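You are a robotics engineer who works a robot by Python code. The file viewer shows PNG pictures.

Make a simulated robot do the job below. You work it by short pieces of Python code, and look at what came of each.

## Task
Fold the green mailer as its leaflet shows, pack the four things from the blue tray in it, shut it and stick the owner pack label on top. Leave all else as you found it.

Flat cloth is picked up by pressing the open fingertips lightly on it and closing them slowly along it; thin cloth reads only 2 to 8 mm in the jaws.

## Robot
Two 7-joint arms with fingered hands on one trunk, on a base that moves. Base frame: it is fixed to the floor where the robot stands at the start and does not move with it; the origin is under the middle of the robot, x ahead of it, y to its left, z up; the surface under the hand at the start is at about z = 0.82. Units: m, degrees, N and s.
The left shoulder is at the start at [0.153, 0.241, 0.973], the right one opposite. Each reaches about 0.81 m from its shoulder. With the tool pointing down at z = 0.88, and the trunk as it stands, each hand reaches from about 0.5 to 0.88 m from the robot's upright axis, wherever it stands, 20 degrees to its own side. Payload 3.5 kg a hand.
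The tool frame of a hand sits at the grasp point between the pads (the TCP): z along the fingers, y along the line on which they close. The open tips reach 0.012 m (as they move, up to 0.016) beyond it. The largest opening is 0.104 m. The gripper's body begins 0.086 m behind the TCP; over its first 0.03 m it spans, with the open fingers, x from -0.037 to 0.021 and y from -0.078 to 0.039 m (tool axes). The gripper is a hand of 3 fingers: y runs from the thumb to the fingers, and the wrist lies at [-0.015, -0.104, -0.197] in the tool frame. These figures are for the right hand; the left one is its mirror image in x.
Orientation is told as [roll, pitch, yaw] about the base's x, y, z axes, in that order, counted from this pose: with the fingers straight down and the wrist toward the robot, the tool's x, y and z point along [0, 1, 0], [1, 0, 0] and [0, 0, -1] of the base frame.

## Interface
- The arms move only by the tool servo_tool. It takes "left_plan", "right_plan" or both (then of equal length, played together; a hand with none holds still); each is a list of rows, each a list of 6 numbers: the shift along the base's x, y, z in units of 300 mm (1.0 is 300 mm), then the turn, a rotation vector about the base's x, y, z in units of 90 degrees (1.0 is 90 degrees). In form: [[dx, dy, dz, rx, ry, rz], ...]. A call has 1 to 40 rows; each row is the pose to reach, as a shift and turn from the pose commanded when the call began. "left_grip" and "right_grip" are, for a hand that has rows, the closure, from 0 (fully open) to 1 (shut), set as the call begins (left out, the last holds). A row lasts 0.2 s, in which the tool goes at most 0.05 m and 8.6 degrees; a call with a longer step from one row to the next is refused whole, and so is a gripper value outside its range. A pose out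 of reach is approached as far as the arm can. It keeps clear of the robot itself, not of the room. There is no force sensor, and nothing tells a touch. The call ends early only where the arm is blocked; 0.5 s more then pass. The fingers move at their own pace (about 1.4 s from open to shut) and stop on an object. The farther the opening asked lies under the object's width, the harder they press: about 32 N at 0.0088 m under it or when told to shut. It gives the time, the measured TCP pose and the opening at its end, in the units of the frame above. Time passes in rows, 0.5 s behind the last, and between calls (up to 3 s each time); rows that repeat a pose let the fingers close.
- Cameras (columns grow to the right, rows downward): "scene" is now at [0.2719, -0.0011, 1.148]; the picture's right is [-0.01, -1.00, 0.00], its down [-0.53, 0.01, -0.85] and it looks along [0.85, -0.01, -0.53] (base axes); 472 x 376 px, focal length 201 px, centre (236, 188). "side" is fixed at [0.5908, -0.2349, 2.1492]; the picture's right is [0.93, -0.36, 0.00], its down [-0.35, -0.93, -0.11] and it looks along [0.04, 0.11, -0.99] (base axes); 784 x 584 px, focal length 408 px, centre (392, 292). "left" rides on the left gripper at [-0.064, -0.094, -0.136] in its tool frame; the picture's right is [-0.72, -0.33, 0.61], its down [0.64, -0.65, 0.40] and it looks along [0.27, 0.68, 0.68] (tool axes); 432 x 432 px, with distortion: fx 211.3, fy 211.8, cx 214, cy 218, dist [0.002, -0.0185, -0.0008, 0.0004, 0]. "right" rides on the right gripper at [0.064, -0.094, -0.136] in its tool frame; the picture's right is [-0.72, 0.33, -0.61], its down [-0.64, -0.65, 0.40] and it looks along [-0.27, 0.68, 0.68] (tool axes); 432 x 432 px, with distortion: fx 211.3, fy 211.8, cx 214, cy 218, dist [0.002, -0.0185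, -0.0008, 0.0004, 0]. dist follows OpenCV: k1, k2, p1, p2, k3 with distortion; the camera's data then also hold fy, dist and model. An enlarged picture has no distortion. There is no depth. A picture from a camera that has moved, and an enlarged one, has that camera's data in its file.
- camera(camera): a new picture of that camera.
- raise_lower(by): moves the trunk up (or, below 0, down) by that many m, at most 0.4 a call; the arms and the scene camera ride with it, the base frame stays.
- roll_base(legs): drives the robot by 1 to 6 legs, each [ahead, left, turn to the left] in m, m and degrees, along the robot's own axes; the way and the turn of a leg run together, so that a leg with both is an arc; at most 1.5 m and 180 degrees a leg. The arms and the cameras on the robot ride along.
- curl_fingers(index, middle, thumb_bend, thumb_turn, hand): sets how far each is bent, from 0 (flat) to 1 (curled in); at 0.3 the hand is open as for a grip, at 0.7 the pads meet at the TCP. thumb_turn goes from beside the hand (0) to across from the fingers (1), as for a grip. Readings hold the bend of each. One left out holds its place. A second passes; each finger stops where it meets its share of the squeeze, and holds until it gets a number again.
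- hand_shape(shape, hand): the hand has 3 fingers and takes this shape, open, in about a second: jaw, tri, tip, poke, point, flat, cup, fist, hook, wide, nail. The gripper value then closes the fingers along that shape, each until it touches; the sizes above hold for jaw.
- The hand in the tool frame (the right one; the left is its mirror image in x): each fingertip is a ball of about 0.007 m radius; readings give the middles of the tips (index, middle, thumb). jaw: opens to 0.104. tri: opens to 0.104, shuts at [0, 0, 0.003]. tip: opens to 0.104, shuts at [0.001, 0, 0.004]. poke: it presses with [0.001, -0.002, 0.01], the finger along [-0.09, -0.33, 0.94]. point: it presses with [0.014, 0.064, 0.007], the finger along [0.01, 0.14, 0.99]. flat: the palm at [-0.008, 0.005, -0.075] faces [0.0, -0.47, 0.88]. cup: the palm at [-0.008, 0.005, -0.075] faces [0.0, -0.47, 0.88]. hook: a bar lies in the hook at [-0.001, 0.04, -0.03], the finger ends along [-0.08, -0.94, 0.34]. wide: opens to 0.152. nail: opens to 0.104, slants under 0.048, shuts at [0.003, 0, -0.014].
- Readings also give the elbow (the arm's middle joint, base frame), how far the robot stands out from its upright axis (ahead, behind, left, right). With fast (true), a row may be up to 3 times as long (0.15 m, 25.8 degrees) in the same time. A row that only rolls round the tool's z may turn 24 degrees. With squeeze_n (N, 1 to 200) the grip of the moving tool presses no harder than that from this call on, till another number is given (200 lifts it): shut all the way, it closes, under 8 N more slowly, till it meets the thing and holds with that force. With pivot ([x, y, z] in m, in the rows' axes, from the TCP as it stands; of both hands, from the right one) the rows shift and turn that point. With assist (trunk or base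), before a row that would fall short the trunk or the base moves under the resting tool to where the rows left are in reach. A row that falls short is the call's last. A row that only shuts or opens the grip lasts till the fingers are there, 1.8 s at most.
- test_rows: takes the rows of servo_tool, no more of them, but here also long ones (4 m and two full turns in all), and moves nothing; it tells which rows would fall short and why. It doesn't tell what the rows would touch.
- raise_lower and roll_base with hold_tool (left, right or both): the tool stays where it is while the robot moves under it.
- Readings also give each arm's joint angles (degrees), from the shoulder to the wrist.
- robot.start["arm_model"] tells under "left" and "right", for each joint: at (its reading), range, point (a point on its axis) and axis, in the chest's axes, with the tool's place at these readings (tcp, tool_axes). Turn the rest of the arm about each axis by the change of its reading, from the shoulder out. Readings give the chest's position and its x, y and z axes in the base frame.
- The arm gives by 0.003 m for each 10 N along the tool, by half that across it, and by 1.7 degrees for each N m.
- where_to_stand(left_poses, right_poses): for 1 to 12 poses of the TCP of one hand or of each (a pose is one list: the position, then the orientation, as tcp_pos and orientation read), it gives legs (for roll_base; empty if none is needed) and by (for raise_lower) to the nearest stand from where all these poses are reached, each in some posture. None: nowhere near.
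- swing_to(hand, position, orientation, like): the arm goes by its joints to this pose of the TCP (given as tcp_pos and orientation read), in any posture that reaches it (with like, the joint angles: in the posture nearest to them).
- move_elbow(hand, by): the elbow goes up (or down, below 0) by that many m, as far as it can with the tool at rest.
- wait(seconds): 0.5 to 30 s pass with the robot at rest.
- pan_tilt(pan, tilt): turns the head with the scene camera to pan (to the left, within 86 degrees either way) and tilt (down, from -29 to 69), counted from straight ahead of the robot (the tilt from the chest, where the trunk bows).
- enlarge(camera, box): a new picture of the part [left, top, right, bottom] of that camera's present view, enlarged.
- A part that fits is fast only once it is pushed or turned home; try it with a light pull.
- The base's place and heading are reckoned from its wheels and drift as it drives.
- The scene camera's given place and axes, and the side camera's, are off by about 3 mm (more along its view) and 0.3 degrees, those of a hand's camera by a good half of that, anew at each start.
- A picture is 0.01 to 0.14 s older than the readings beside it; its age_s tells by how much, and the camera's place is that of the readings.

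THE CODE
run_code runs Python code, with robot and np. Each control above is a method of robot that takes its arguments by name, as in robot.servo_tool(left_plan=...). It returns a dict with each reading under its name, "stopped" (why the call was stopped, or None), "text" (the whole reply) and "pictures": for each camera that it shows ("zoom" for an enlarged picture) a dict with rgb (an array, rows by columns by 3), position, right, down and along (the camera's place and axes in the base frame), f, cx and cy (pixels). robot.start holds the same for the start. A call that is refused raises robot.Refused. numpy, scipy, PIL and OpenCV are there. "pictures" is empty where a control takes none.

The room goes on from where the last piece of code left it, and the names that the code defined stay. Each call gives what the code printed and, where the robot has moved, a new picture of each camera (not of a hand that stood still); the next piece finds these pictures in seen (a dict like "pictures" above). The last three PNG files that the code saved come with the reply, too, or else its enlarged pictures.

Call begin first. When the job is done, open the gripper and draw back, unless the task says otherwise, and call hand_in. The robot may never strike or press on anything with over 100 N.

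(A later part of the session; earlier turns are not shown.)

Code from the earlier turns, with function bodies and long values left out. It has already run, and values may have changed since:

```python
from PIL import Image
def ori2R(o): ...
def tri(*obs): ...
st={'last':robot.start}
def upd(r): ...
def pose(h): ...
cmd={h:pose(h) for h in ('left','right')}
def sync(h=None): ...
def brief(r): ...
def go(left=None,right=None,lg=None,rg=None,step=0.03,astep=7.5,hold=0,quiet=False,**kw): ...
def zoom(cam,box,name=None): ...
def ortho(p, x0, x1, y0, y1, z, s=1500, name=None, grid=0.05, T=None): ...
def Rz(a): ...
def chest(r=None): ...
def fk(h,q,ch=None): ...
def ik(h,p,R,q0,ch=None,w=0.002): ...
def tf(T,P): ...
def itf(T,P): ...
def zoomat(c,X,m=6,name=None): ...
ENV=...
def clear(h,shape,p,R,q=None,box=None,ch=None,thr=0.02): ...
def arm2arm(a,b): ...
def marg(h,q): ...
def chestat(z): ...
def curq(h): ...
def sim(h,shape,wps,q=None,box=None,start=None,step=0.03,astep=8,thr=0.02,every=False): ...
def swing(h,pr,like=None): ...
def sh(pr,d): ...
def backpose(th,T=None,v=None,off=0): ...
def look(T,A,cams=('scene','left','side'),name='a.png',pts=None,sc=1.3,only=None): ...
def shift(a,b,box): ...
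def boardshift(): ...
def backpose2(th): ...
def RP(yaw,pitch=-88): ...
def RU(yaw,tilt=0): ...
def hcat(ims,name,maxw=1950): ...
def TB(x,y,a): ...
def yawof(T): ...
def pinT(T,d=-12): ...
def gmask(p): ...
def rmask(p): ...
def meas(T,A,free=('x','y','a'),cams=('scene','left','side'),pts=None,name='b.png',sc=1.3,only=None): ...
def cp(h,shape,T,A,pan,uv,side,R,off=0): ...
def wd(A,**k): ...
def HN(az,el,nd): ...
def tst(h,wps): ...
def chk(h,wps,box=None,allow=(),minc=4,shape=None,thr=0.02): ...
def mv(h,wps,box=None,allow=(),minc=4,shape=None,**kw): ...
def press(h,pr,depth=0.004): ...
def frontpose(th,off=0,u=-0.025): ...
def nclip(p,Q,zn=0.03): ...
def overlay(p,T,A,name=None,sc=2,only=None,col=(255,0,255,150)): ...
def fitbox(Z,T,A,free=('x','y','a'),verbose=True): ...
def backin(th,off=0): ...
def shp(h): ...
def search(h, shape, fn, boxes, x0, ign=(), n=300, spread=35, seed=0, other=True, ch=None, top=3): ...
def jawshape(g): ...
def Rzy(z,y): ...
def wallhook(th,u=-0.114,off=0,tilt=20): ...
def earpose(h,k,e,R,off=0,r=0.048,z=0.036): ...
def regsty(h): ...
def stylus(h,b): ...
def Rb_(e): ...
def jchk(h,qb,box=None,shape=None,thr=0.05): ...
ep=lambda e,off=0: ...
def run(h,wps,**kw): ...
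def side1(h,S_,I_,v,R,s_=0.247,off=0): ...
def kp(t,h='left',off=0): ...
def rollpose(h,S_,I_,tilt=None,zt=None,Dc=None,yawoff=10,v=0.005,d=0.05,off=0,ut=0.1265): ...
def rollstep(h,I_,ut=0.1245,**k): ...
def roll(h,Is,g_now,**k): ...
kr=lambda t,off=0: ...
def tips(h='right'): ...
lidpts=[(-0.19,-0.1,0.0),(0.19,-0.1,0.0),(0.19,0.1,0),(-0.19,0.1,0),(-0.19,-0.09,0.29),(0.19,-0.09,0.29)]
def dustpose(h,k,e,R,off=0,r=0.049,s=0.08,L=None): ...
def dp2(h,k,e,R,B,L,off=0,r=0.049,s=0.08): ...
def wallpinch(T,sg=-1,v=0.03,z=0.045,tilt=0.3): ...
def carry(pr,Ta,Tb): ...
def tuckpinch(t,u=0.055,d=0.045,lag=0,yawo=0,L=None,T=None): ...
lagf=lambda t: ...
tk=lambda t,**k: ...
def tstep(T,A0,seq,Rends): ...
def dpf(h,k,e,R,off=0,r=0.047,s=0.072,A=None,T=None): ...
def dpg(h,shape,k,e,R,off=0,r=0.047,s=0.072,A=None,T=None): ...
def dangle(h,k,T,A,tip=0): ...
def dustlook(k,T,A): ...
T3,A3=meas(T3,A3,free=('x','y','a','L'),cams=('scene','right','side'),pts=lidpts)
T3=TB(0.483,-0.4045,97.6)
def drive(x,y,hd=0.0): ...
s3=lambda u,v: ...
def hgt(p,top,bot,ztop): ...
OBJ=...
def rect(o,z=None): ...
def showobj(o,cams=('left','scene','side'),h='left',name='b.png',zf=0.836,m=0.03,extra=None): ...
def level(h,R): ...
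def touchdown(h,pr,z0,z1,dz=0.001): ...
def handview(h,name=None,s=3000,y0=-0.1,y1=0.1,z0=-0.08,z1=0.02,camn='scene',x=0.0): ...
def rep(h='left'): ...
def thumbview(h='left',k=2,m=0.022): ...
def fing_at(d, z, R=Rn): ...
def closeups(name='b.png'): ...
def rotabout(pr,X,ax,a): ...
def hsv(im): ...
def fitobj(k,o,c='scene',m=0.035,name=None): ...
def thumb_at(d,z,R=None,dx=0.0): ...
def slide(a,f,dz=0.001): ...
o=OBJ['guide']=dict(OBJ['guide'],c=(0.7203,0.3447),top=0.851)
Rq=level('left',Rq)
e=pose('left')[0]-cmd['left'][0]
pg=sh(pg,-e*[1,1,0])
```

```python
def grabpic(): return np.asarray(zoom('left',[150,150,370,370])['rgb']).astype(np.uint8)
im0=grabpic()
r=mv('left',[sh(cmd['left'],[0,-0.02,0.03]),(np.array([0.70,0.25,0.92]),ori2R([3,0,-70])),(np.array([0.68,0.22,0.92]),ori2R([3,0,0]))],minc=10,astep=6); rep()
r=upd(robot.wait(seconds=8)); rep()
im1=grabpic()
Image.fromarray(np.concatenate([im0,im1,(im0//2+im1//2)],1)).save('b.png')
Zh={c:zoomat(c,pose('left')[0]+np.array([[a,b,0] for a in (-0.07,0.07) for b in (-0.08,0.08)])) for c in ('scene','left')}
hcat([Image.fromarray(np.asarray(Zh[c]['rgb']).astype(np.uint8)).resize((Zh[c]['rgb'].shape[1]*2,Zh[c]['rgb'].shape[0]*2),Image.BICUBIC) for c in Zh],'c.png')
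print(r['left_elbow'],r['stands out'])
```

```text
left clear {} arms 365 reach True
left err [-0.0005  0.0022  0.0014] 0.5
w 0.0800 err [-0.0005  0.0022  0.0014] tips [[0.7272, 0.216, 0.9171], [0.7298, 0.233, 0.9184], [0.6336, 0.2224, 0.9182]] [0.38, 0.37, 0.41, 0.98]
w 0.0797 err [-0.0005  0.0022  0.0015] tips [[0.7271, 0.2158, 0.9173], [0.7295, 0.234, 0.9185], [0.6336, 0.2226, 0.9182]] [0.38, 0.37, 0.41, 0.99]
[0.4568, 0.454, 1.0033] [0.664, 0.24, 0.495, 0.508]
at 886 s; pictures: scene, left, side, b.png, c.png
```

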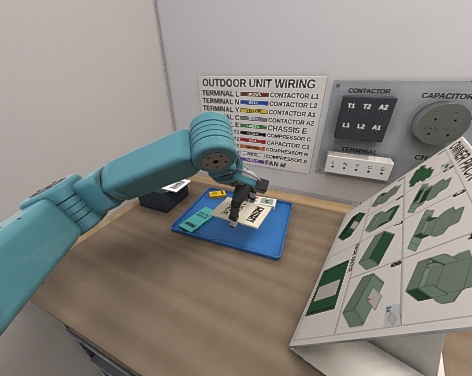

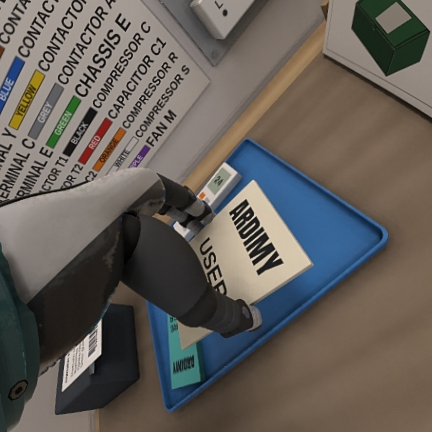

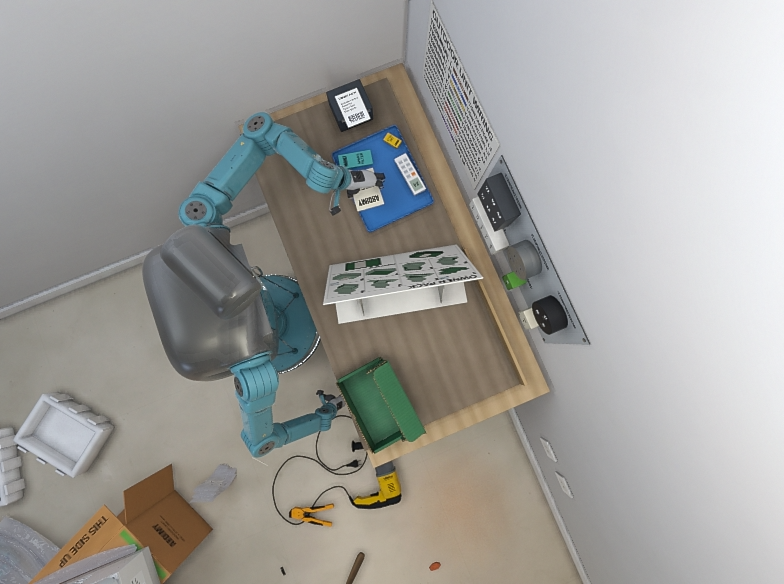

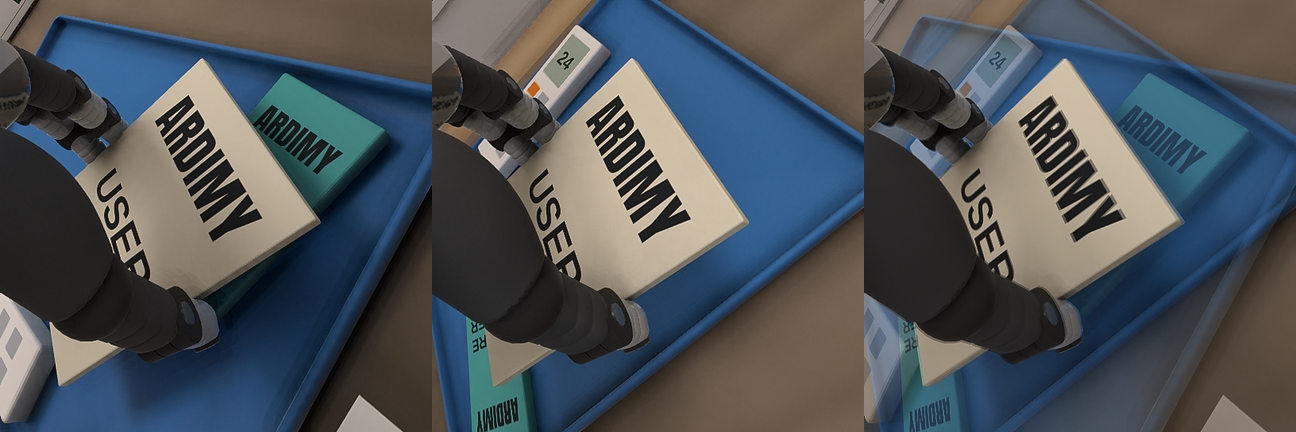

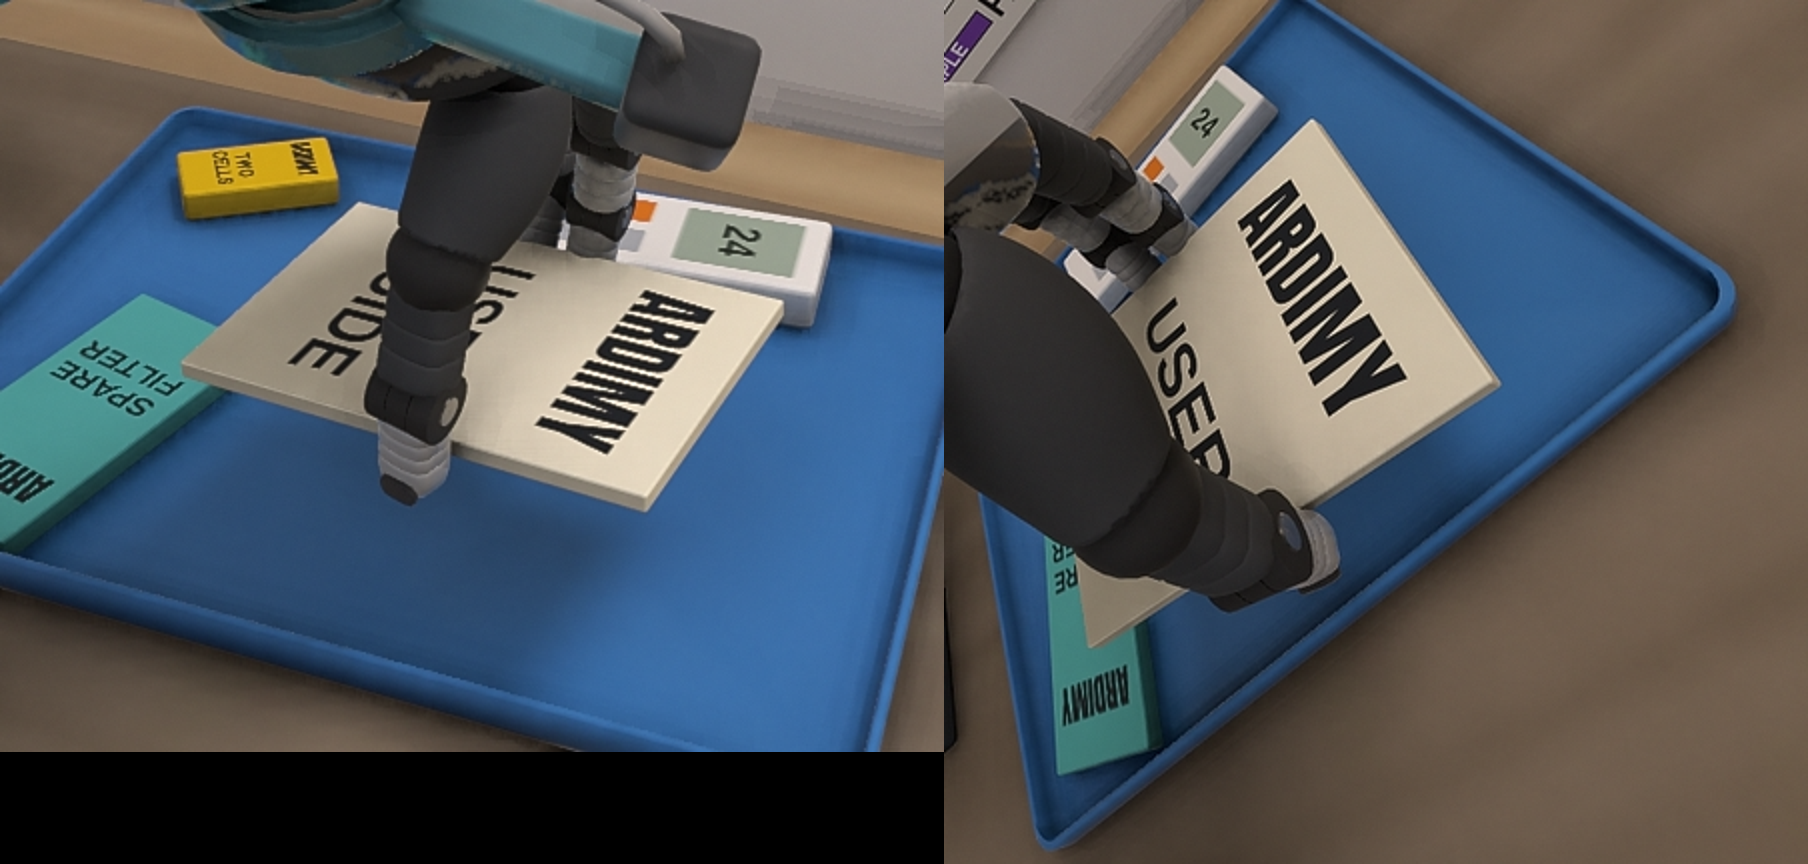

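```python
s2=lambda u,v:((u+0.5)/2-0.5,(v+0.5)/2-0.5)
Q=[]
for a,b in [((181,363),(146,643)),((648,498),(553,380)),((783,301),(367,120))]:
    X,e=tri((Zh['scene'],*s2(*a)),(Zh['left'],*s2(*b))); Q.append(X); print(X.round(4),itf(pose('left'),X).round(4),e)
Q=np.array(Q); Gt=itf(pose('left'),np.r_[Q,[Q[0]+Q[2]-Q[1]]]); print(Gt.mean(0))
r=mv('left',[(np.array([0.63,0.17,0.96]),ori2R([3,0,0]))],minc=15)
r=upd(robot.raise_lower(by=0.22)); sync(); brief(r); print(r['stands out'],r['chest position'],r['left_elbow'])
```

```text
[0.6424 0.2912 0.9167] [ 0.0687 -0.0371  0.0081] [0.0005, 0.0005]
[0.6308 0.166  0.9297] [-0.0556 -0.0486 -0.0115] [0.0001, 0.0001]
[0.7121 0.1609 0.9302] [-0.0608  0.0327 -0.0116] [0.0006, 0.0006]
[ 0.004  -0.0022 -0.0018]
left clear {} arms 361 reach True
left err [-0.0006  0.0014  0.0022] 0.3
t=890.7 stopped=None
 left [0.6296 0.1728 1.1794] [ 2.9 -0.2  0. ] w=0.0807 q=[  86.4   27.   -54.   101.    50.1 -107.1   53.3]
 right [ 0.2768 -0.3572  0.5906] [ 16.6  28.3 -18.3] w=0.0979 q=[-17.9  34.8  -7.7  68.8  60.7 -35.2   3.9]
[0.614, 0.24, 0.43, 0.507] [0.1227, 0.0319, 1.2558] [0.4182, 0.3889, 1.2277]
at 891 s; pictures: scene, right, left, side
```

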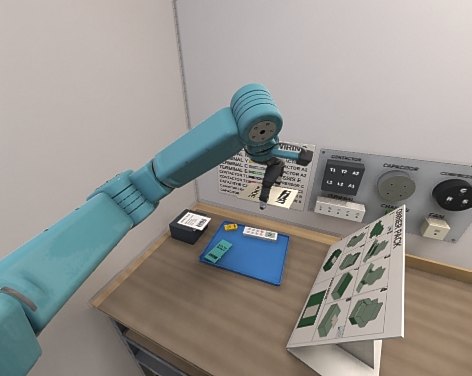

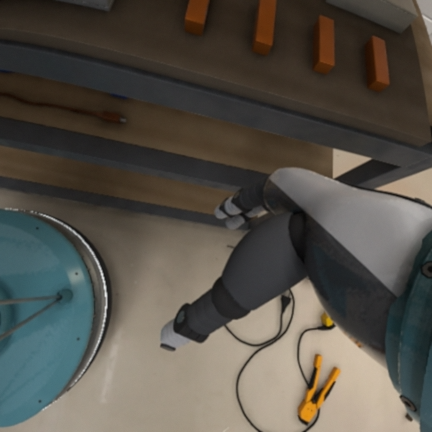

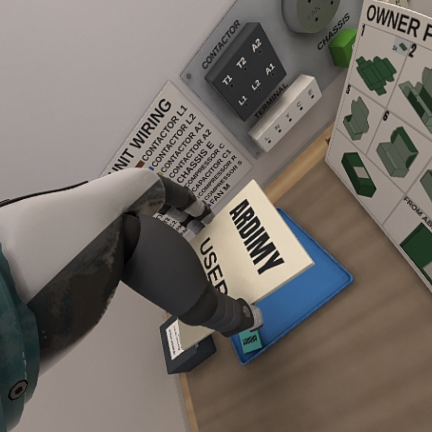

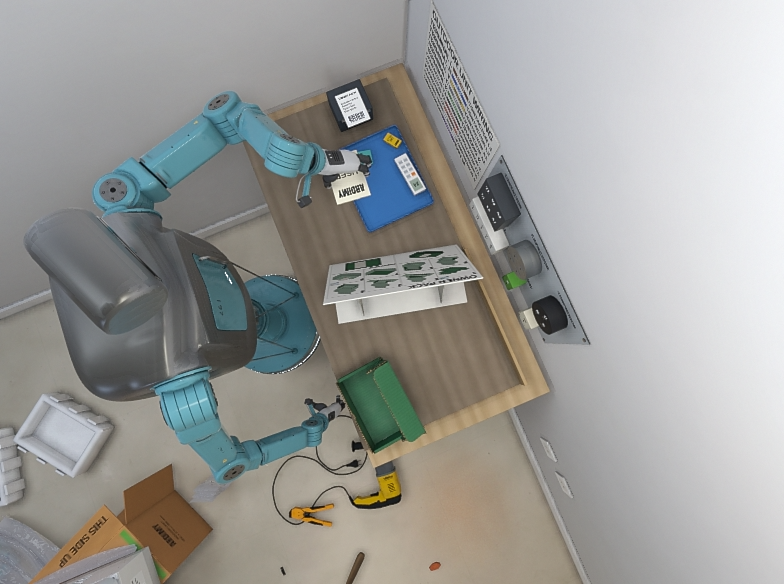

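```python
r=drive(-0.06,-0.30); rep()
r=upd(robot.pan_tilt(pan=-10,tilt=42))
r=mv('left',[(np.array([0.43,-0.30,1.17]),ori2R([5,0,5])),(np.array([0.425,-0.39,1.14]),ori2R([7,0,10]))],box=(T3,A3),minc=30); rep()
print(r['left_elbow'])
r=upd(robot.raise_lower(by=-0.15)); sync(); brief(r); print(r['chest position'],r['left_elbow'])
T3,A3=meas(T3,A3,free=('x','y','a','sx','sy'),cams=('scene','left','side'),pts=lidpts)
```

```text
base [-0.057, -0.2938, 0.4] stands out [0.615, 0.24, 0.431, 0.506]
w 0.0807 err [0. 0. 0.] tips [[0.5282, -0.1577, 1.1764], [0.5294, -0.1415, 1.1773], [0.4346, -0.153, 1.1779]] [0.38, 0.37, 0.4, 0.99]
left clear {} arms 254 reach True
w 0.0802 err [ 0.     -0.0004 -0.0003] tips [[0.4734, -0.3875, 1.1356], [0.4719, -0.372, 1.1368], [0.3794, -0.3993, 1.1359]] [0.39, 0.37, 0.41, 0.98]
[0.269, -0.1405, 1.3316]
t=901.8 stopped=None
 left [ 0.423  -0.3913  0.9914] [7.1 0.4 9.6] w=0.0801 q=[ 106.7  -12.   -77.    83.7   55.5 -115.    91. ]
 right [ 0.1286 -0.6854  0.4419] [ 16.5  28.6 -18.1] w=0.0979 q=[-18.4  35.7  -6.2  72.9  63.1 -31.6   2.4]
[0.0183, -0.2965, 1.1076] [0.3251, -0.1466, 1.1236]
fit {'x': 0.4827, 'y': -0.4044, 'a': 97.5, 'sx': 0.0008, 'sy': 0.004} cost 0.0213
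at 902 s; pictures: scene, right, left, side, b.png
```

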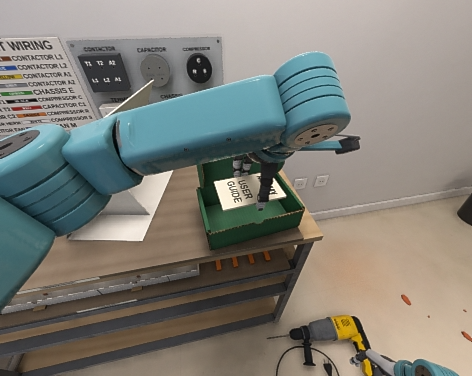

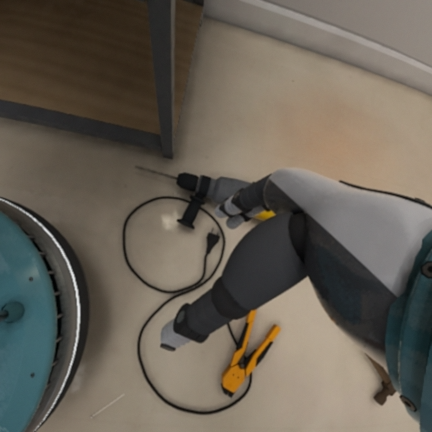

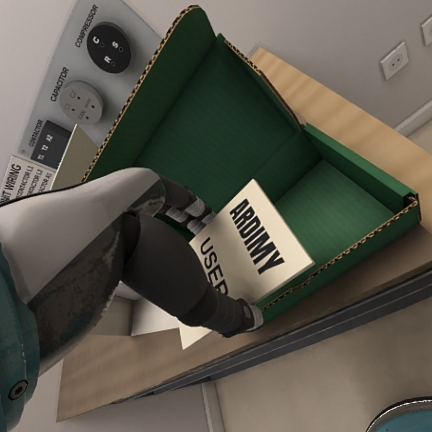

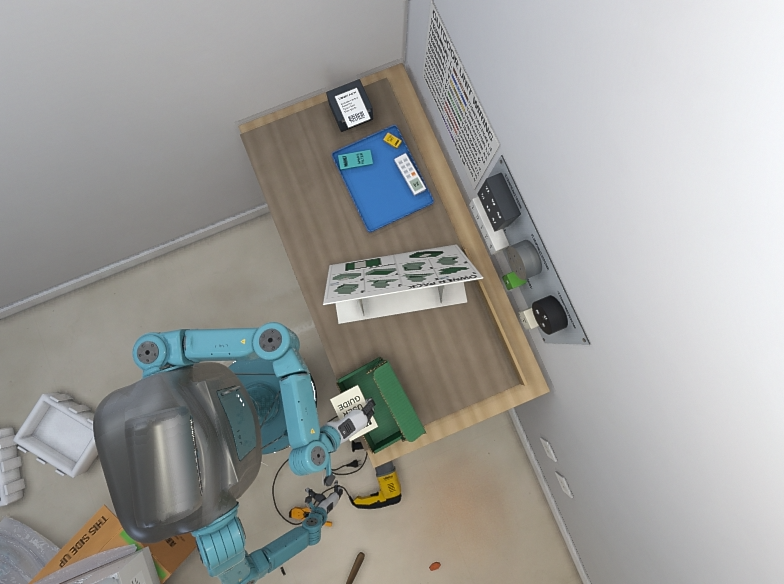

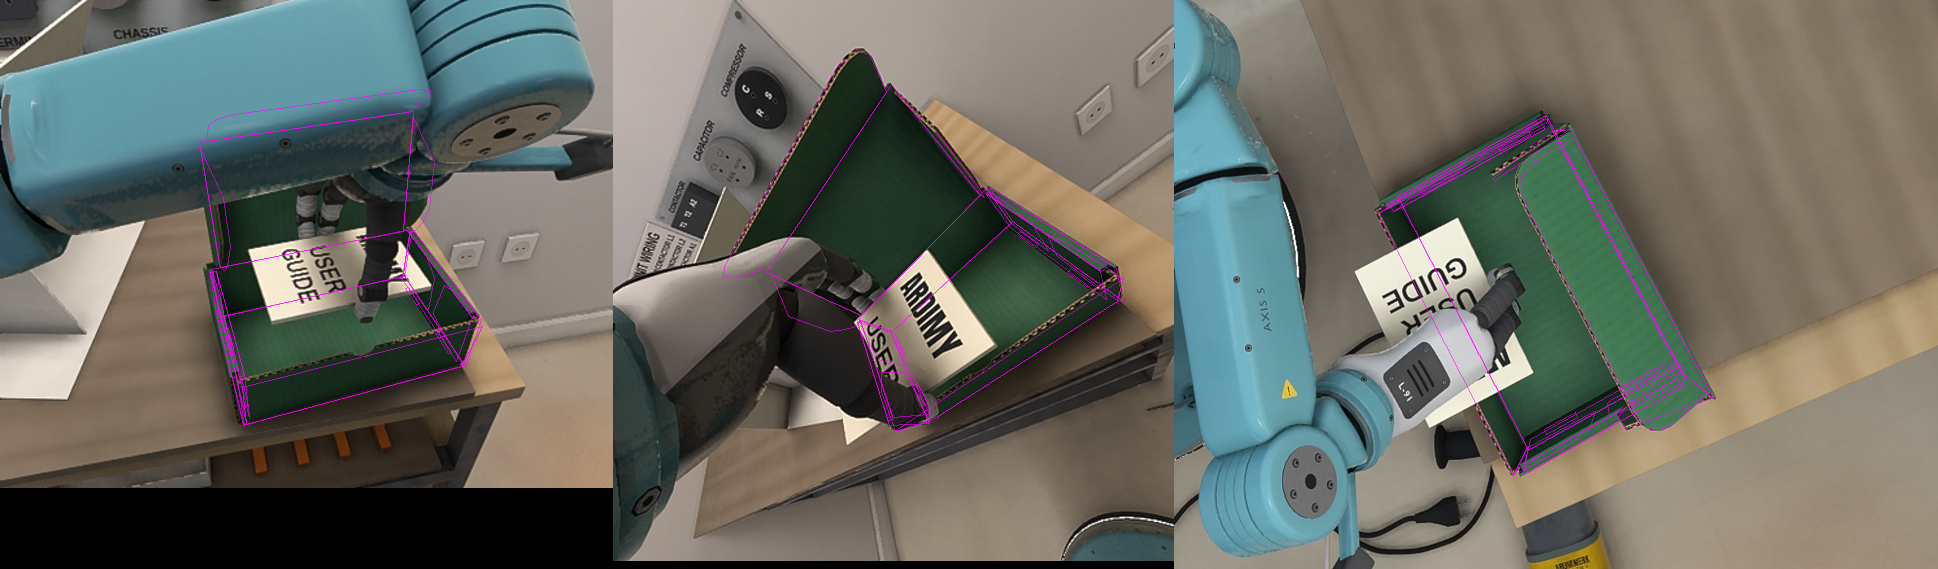

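```python
SOFF=np.array([0.0008,0.004])
def boxpose(u,v,z,roll=0,yawo=0,pitch=0): 
    X=tf(T3,[u,v,0]); return (np.array([X[0],X[1],z]),ori2R([roll,pitch,yawof(T3)-90+yawo]))
for v in (0.0,0.003,0.006):
    p=boxpose(-0.02,v,0.8455,roll=6,yawo=4)
    print(v,clear('left',jawshape(0.23),*p,box=(T3,A3),thr=0.015),clear('left',jawshape(0.13),*p,box=(T3,A3),thr=0.015))
pp=boxpose(-0.02,0.003,0.8455,roll=6,yawo=4); Jg=jawshape(0.23)
r=mv('left',[sh(pp,[-0.015,0,0.11]),sh(pp,[0,0,0.075])],box=(T3,A3),shape=Jg,hold=1); rep()
e=pose('left')[0]-cmd['left'][0]; pp=sh(pp,-e*[1,1,0])
r=mv('left',[sh(pp,[0,0,0.012])],box=(T3,A3),shape=Jg,step=0.012,hold=1,minc=2); rep()
T_,A_f=meas(T3,A3,free=(),cams=('scene','left','side'),pts=[(-0.13,-0.09,0),(0.13,-0.09,0.08),(0.13,0.09,0),(-0.13,0.09,0.08)],only='base')
```

```text
0.0 {'board': 2, 'base': 0, 'B': 7, 'L': 13} {'board': 2, 'base': 0, 'F': 12, 'B': 4, 'L': 11}
0.003 {'board': 2, 'base': 0, 'F': 14, 'B': 10} {'board': 2, 'base': 0, 'F': 9, 'B': 7, 'L': 14}
0.006 {'board': 2, 'base': 0, 'F': 11, 'B': 13} {'board': 2, 'base': 0, 'F': 6, 'B': 10}
left clear {'L': 17} arms 215 reach True
w 0.0798 err [-0.0003  0.0004 -0.0015] tips [[0.5303, -0.4196, 0.9152], [0.5282, -0.4041, 0.9162], [0.4368, -0.435, 0.915]] [0.39, 0.37, 0.41, 0.98]
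left clear {'L': 10, 'F': 15, 'B': 10, 'board': 14, 'base': 12} arms 243 reach True
w 0.0798 err [ 0.001  -0.0002 -0.0014] tips [[0.5319, -0.4205, 0.8523], [0.5298, -0.405, 0.8533], [0.4384, -0.4359, 0.8521]] [0.39, 0.37, 0.41, 0.98]
at 906 s; pictures: scene, left, side, b.png
```

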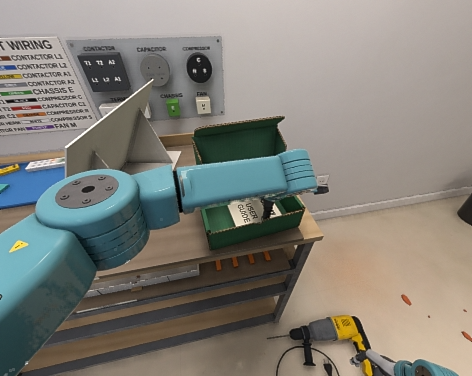

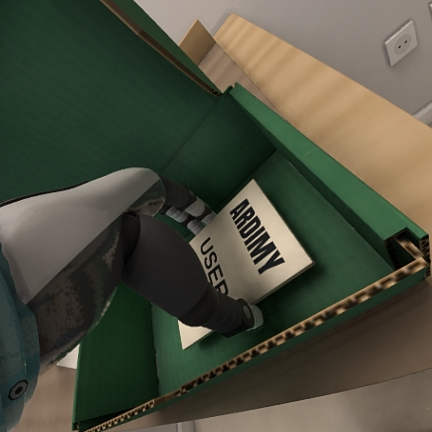

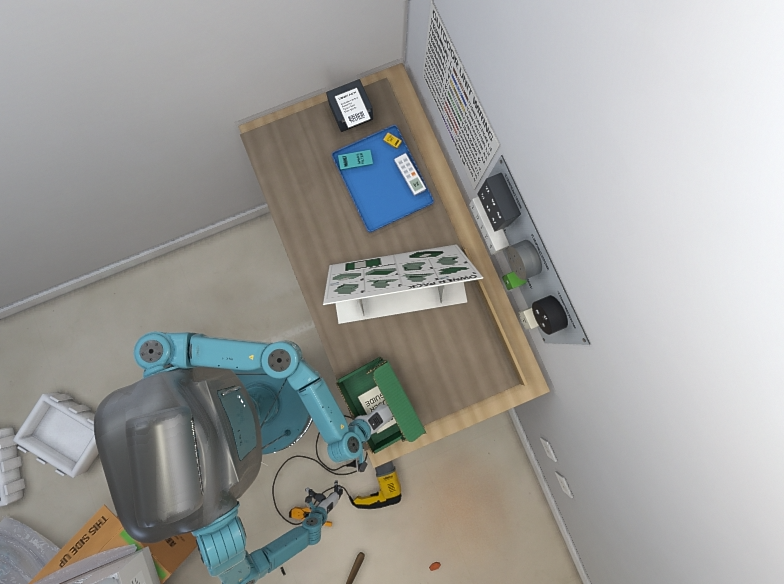

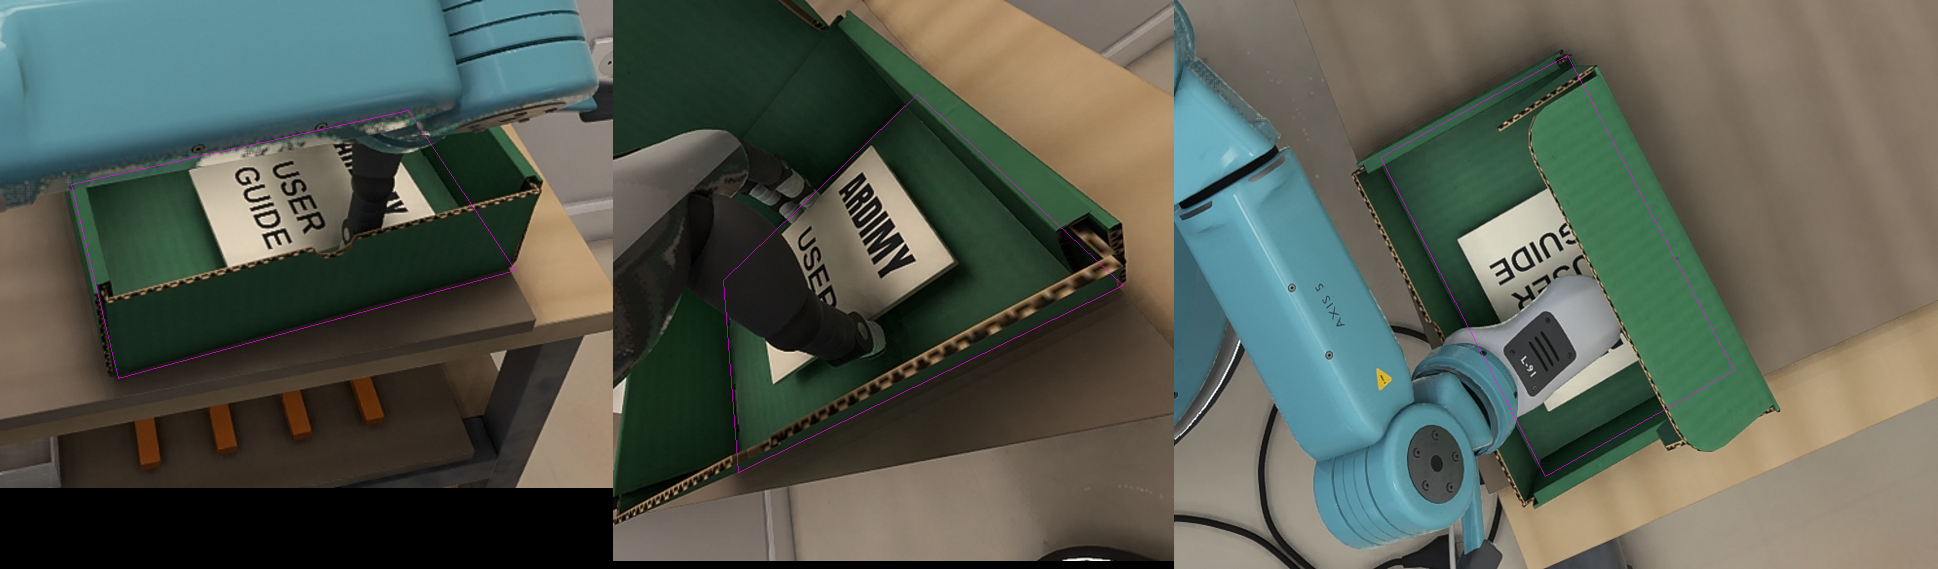

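```python
r=go(left=[sh(pp,[0,0,0.001])],step=0.004,hold=1,quiet=True); rep()
r=go(left=[cmd['left']],lg=0.12,hold=4,quiet=True); rep()
r=mv('left',[sh(pp,[0,0,0.08]),sh(pp,[-0.04,0,0.12]),(np.array([0.40,-0.30,1.0]),ori2R([0,0,0]))],box=(T3,A3),shape=jawshape(0.12),allow=('base','board'),step=0.02)
inner=[(-0.13,-0.09,0),(0.13,-0.09,0.08),(0.13,0.09,0),(-0.13,0.09,0.08)]
T3,A3=meas(T3,A3,free=('x','y','a'),cams=('scene','left','side'),pts=lidpts)
im=ortho(st['Z']['scene'],-0.13,0.13,-0.09,0.09,0.006,s=3000,grid=0.02,T=T3); im.rotate(90,expand=True).save('c.png')
```

```text
w 0.0798 err [ 0.0011  0.001  -0.0005] tips [[0.532, -0.4192, 0.8423], [0.5299, -0.4038, 0.8433], [0.4386, -0.4348, 0.8419]] [0.39, 0.37, 0.41, 0.98]
w 0.0902 err [ 0.0003  0.0015 -0.0008] tips [[0.5347, -0.418, 0.8414], [0.5368, -0.4017, 0.8436], [0.4313, -0.4346, 0.8418]] [0.35, 0.32, 0.37, 0.98]
left clear {'board': 16, 'base': 14, 'F': 10, 'B': 7, 'L': 7} arms 212 reach True
left err [ 0.0004  0.0021 -0.0022] 0.5
fit {'x': 0.483, 'y': -0.4037, 'a': 98.2} cost 0.0543
at 912 s; pictures: scene, left, side, b.png, c.png
```

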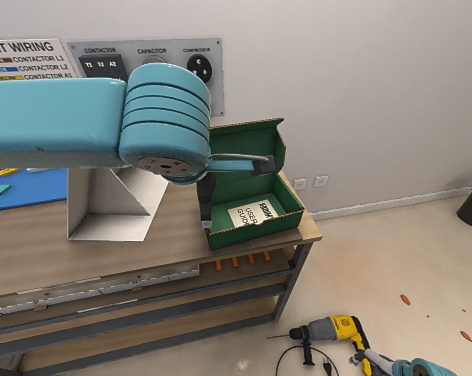

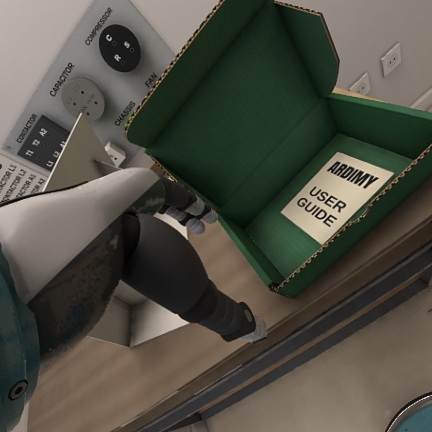

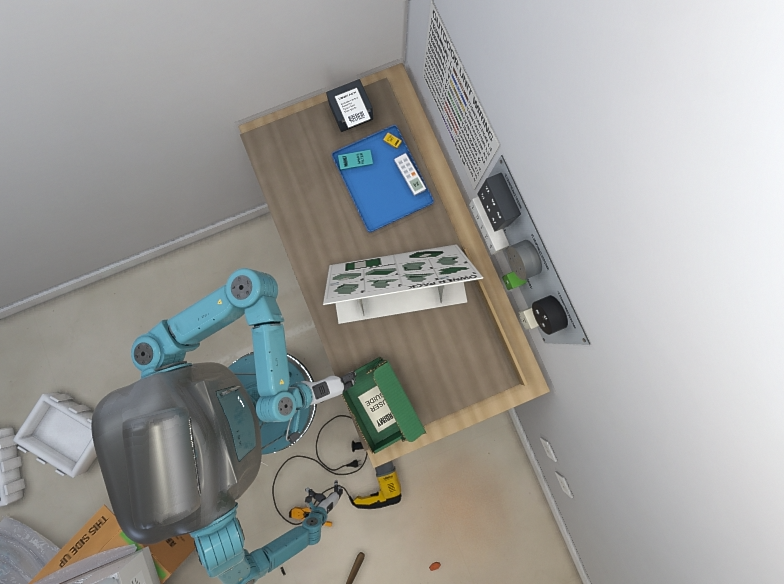

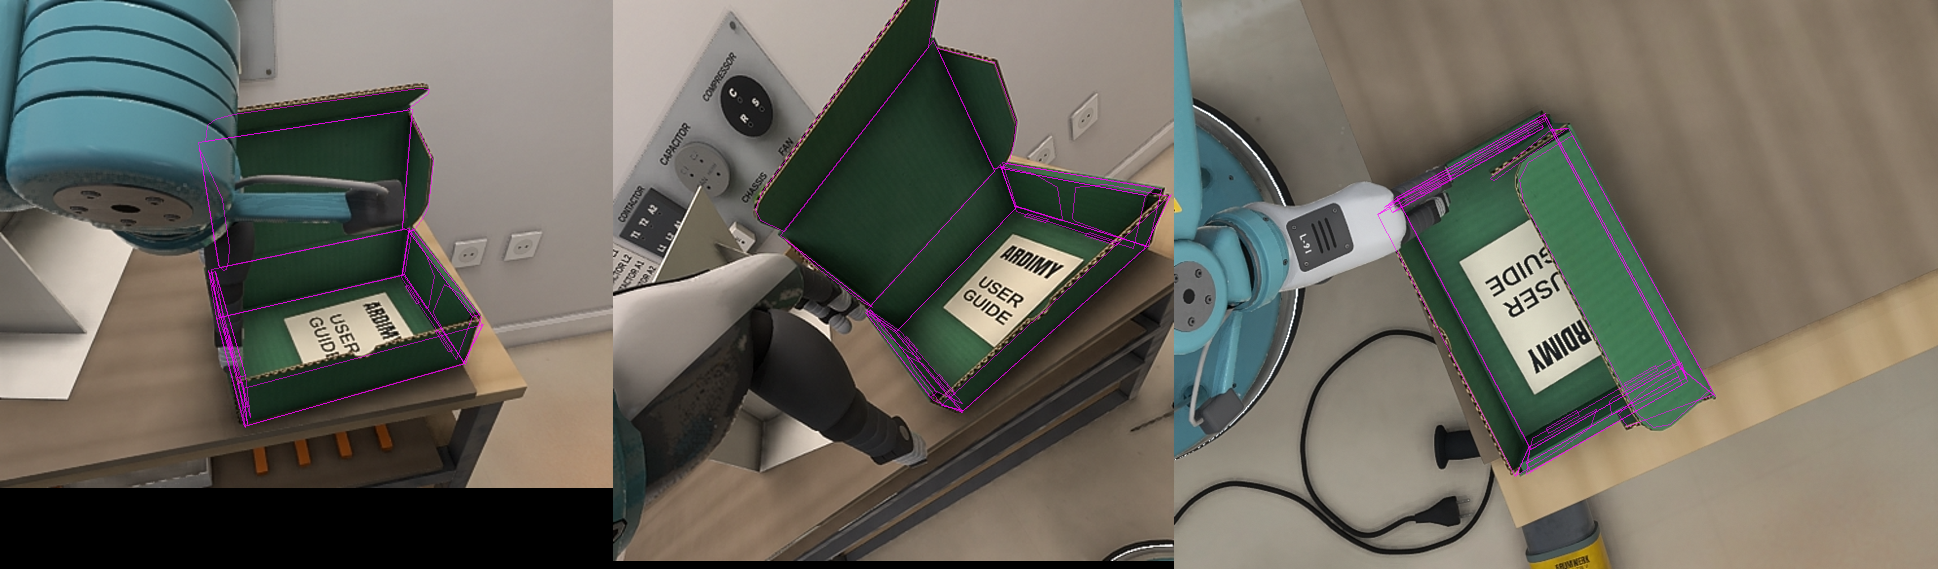

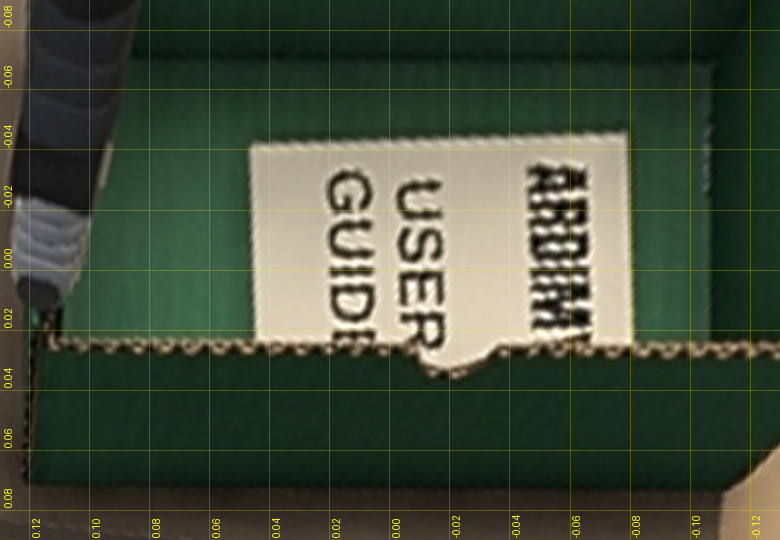

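```python
def relpose(p,ori):
    bx_,by_,h_=st['last']['robot x, y, heading']; return (np.array([bx_,by_,0])+Rz(h_)@np.array(p),Rz(h_)@ori2R(ori))
def trunk(z):
    r=upd(robot.raise_lower(by=float(z-chest()[0][2]))); sync()
    if r['stopped']: print(r['text'])
    return r
def to_tray(zt=1.036):
    trunk(1.256)
    mv('left',[relpose([0.50,0.06,1.19],[0,0,0]),relpose([0.55,0.14,1.18],[0,0,0])],box=(T3,A3),minc=25)
    drive(0.09,0.03); upd(robot.pan_tilt(pan=25,tilt=30))
    r=trunk(zt); brief(r); print(r['stands out'],r['left_elbow'])
to_tray()
OBJ['filter']=fitobj('filter',dict(OBJ['filter'],c=(0.692,0.365),a=-9),name='b.png')
OBJ['filter_side']=fitobj('filter',OBJ['filter'],c='side',name='c.png')
```

```text
left clear {} arms 283 reach True
base [0.0839, 0.0299, -0.1] stands out [0.626, 0.24, 0.454, 0.507]
t=923.2 stopped=None
 left [0.6369 0.1677 0.9587] [-0.3 -0.4 -0.6] w=0.0902 q=[  94.    29.8  -47.5  117.    53.8 -115.2   61.8]
 right [ 0.2714 -0.3605  0.3649] [ 16.7  28.2 -18.4] w=0.0979 q=[-16.9  35.   -5.9  71.9  67.5 -28.2  -3.1]
[0.626, 0.24, 0.445, 0.509] [0.4812, 0.3995, 0.9875]
filter scene c [0.688  0.3605] a -10.4 size 0.1089 0.0496
filter side c [0.6886 0.3642] a -10.3 size 0.1097 0.05
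at 923 s; pictures: scene, right, left, side, b.png, c.png
```

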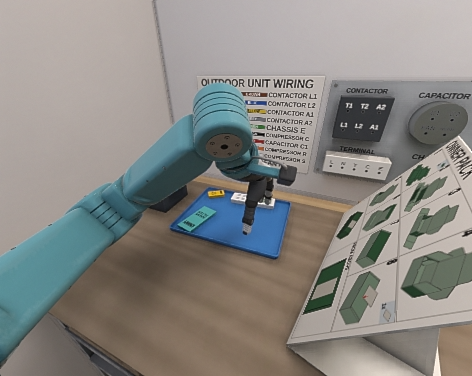

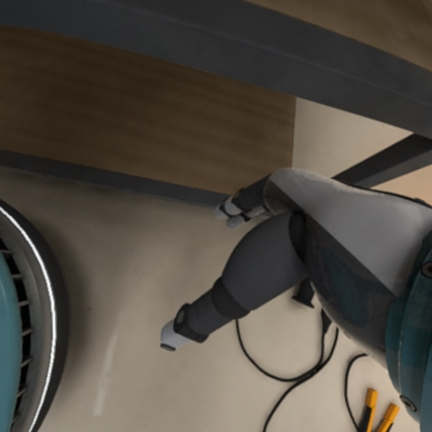

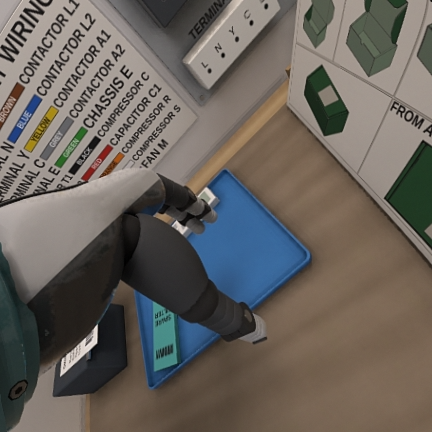

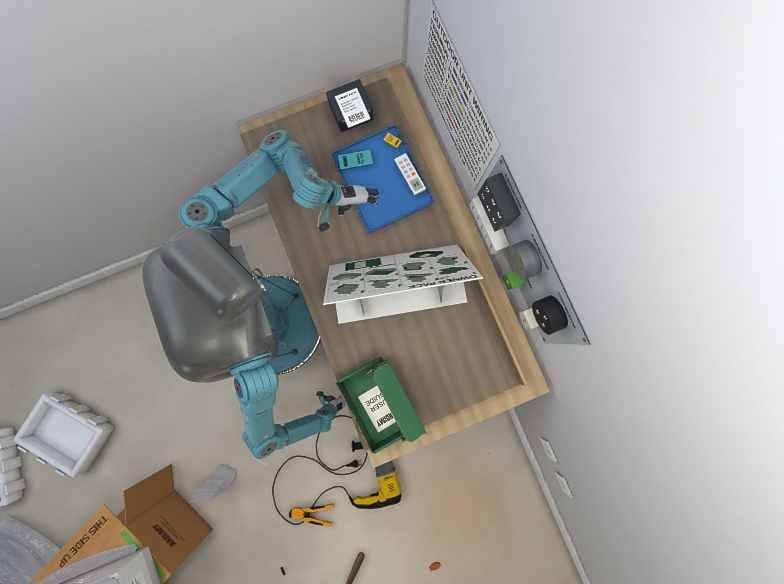

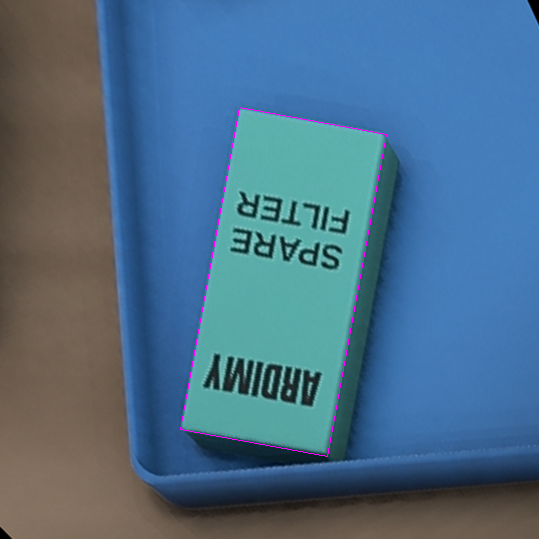

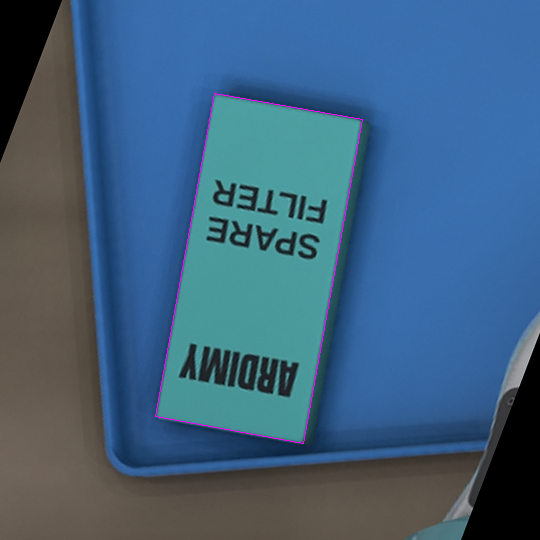

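```python
def pick(o,yaw,gopen,gclose,zt=0.8443,roll=0,via=(),sq=12,doff=(0,0),show=True):
    R=ori2R([roll,0,yaw]); pg=(np.array([o['c'][0]+doff[0],o['c'][1]+doff[1],zt+0.0035]),R); Js=jawshape(gopen)
    mv('left',list(via)+[sh(pg,[0,0,0.035])],lg=gopen,minc=10,hold=2,squeeze_n=sq,shape=Js)
    pg=(pg[0],level('left',R)); f=np.array(st['last']['left_fingertips']); pg[0][2]=zt-(pg[1]@f.mean(0))[2]
    go(left=[sh(pg,[0,0,0.014])],step=0.01,hold=1,quiet=True)
    e=pose('left')[0]-cmd['left'][0]; pg=sh(pg,-e*[1,1,0.7])
    mv('left',[pg],step=0.005,allow=('board','table'),hold=1,shape=Js); rep()
    if show: showobj(o,name='a.png')
    go(left=[pg],lg=gclose,hold=4,squeeze_n=sq,quiet=True); rep()
    go(left=[sh(pg,[0,0,0.02])],step=0.006,hold=1,quiet=True); rep()
    return pg
o=OBJ['filter']=dict(OBJ['filter'],c=(0.6885,0.3612))
pg=pick(o,o['a']-90,0.39,0.66,via=[(np.array([0.66,0.27,0.94]),ori2R([0,0,-55]))])
closeups()
```

```text
left clear {} arms 365 reach True
left err [ 0.0003 -0.0028 -0.0001] 0.1
left clear {'table': 19, 'board': 5} arms 365 reach True
w 0.0630 err [ 0.0002 -0.0016  0.0002] tips [[0.675, 0.3255, 0.8446], [0.6922, 0.3218, 0.8445], [0.6959, 0.401, 0.8446]] [0.46, 0.46, 0.46, 0.99]
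scaled 0.9959141981613892
w 0.0441 err [ 0.     -0.0013  0.0002] tips [[0.6777, 0.3358, 0.8444], [0.6942, 0.3329, 0.8446], [0.6941, 0.3934, 0.8447]] [0.54, 0.54, 0.53, 1.0]
w 0.0442 err [-0.0006 -0.0001 -0.0006] tips [[0.6771, 0.337, 0.8637], [0.6937, 0.3341, 0.864], [0.6934, 0.3946, 0.8637]] [0.54, 0.54, 0.53, 1.0]
at 932 s; pictures: scene, left, side, a.png, b.png
```

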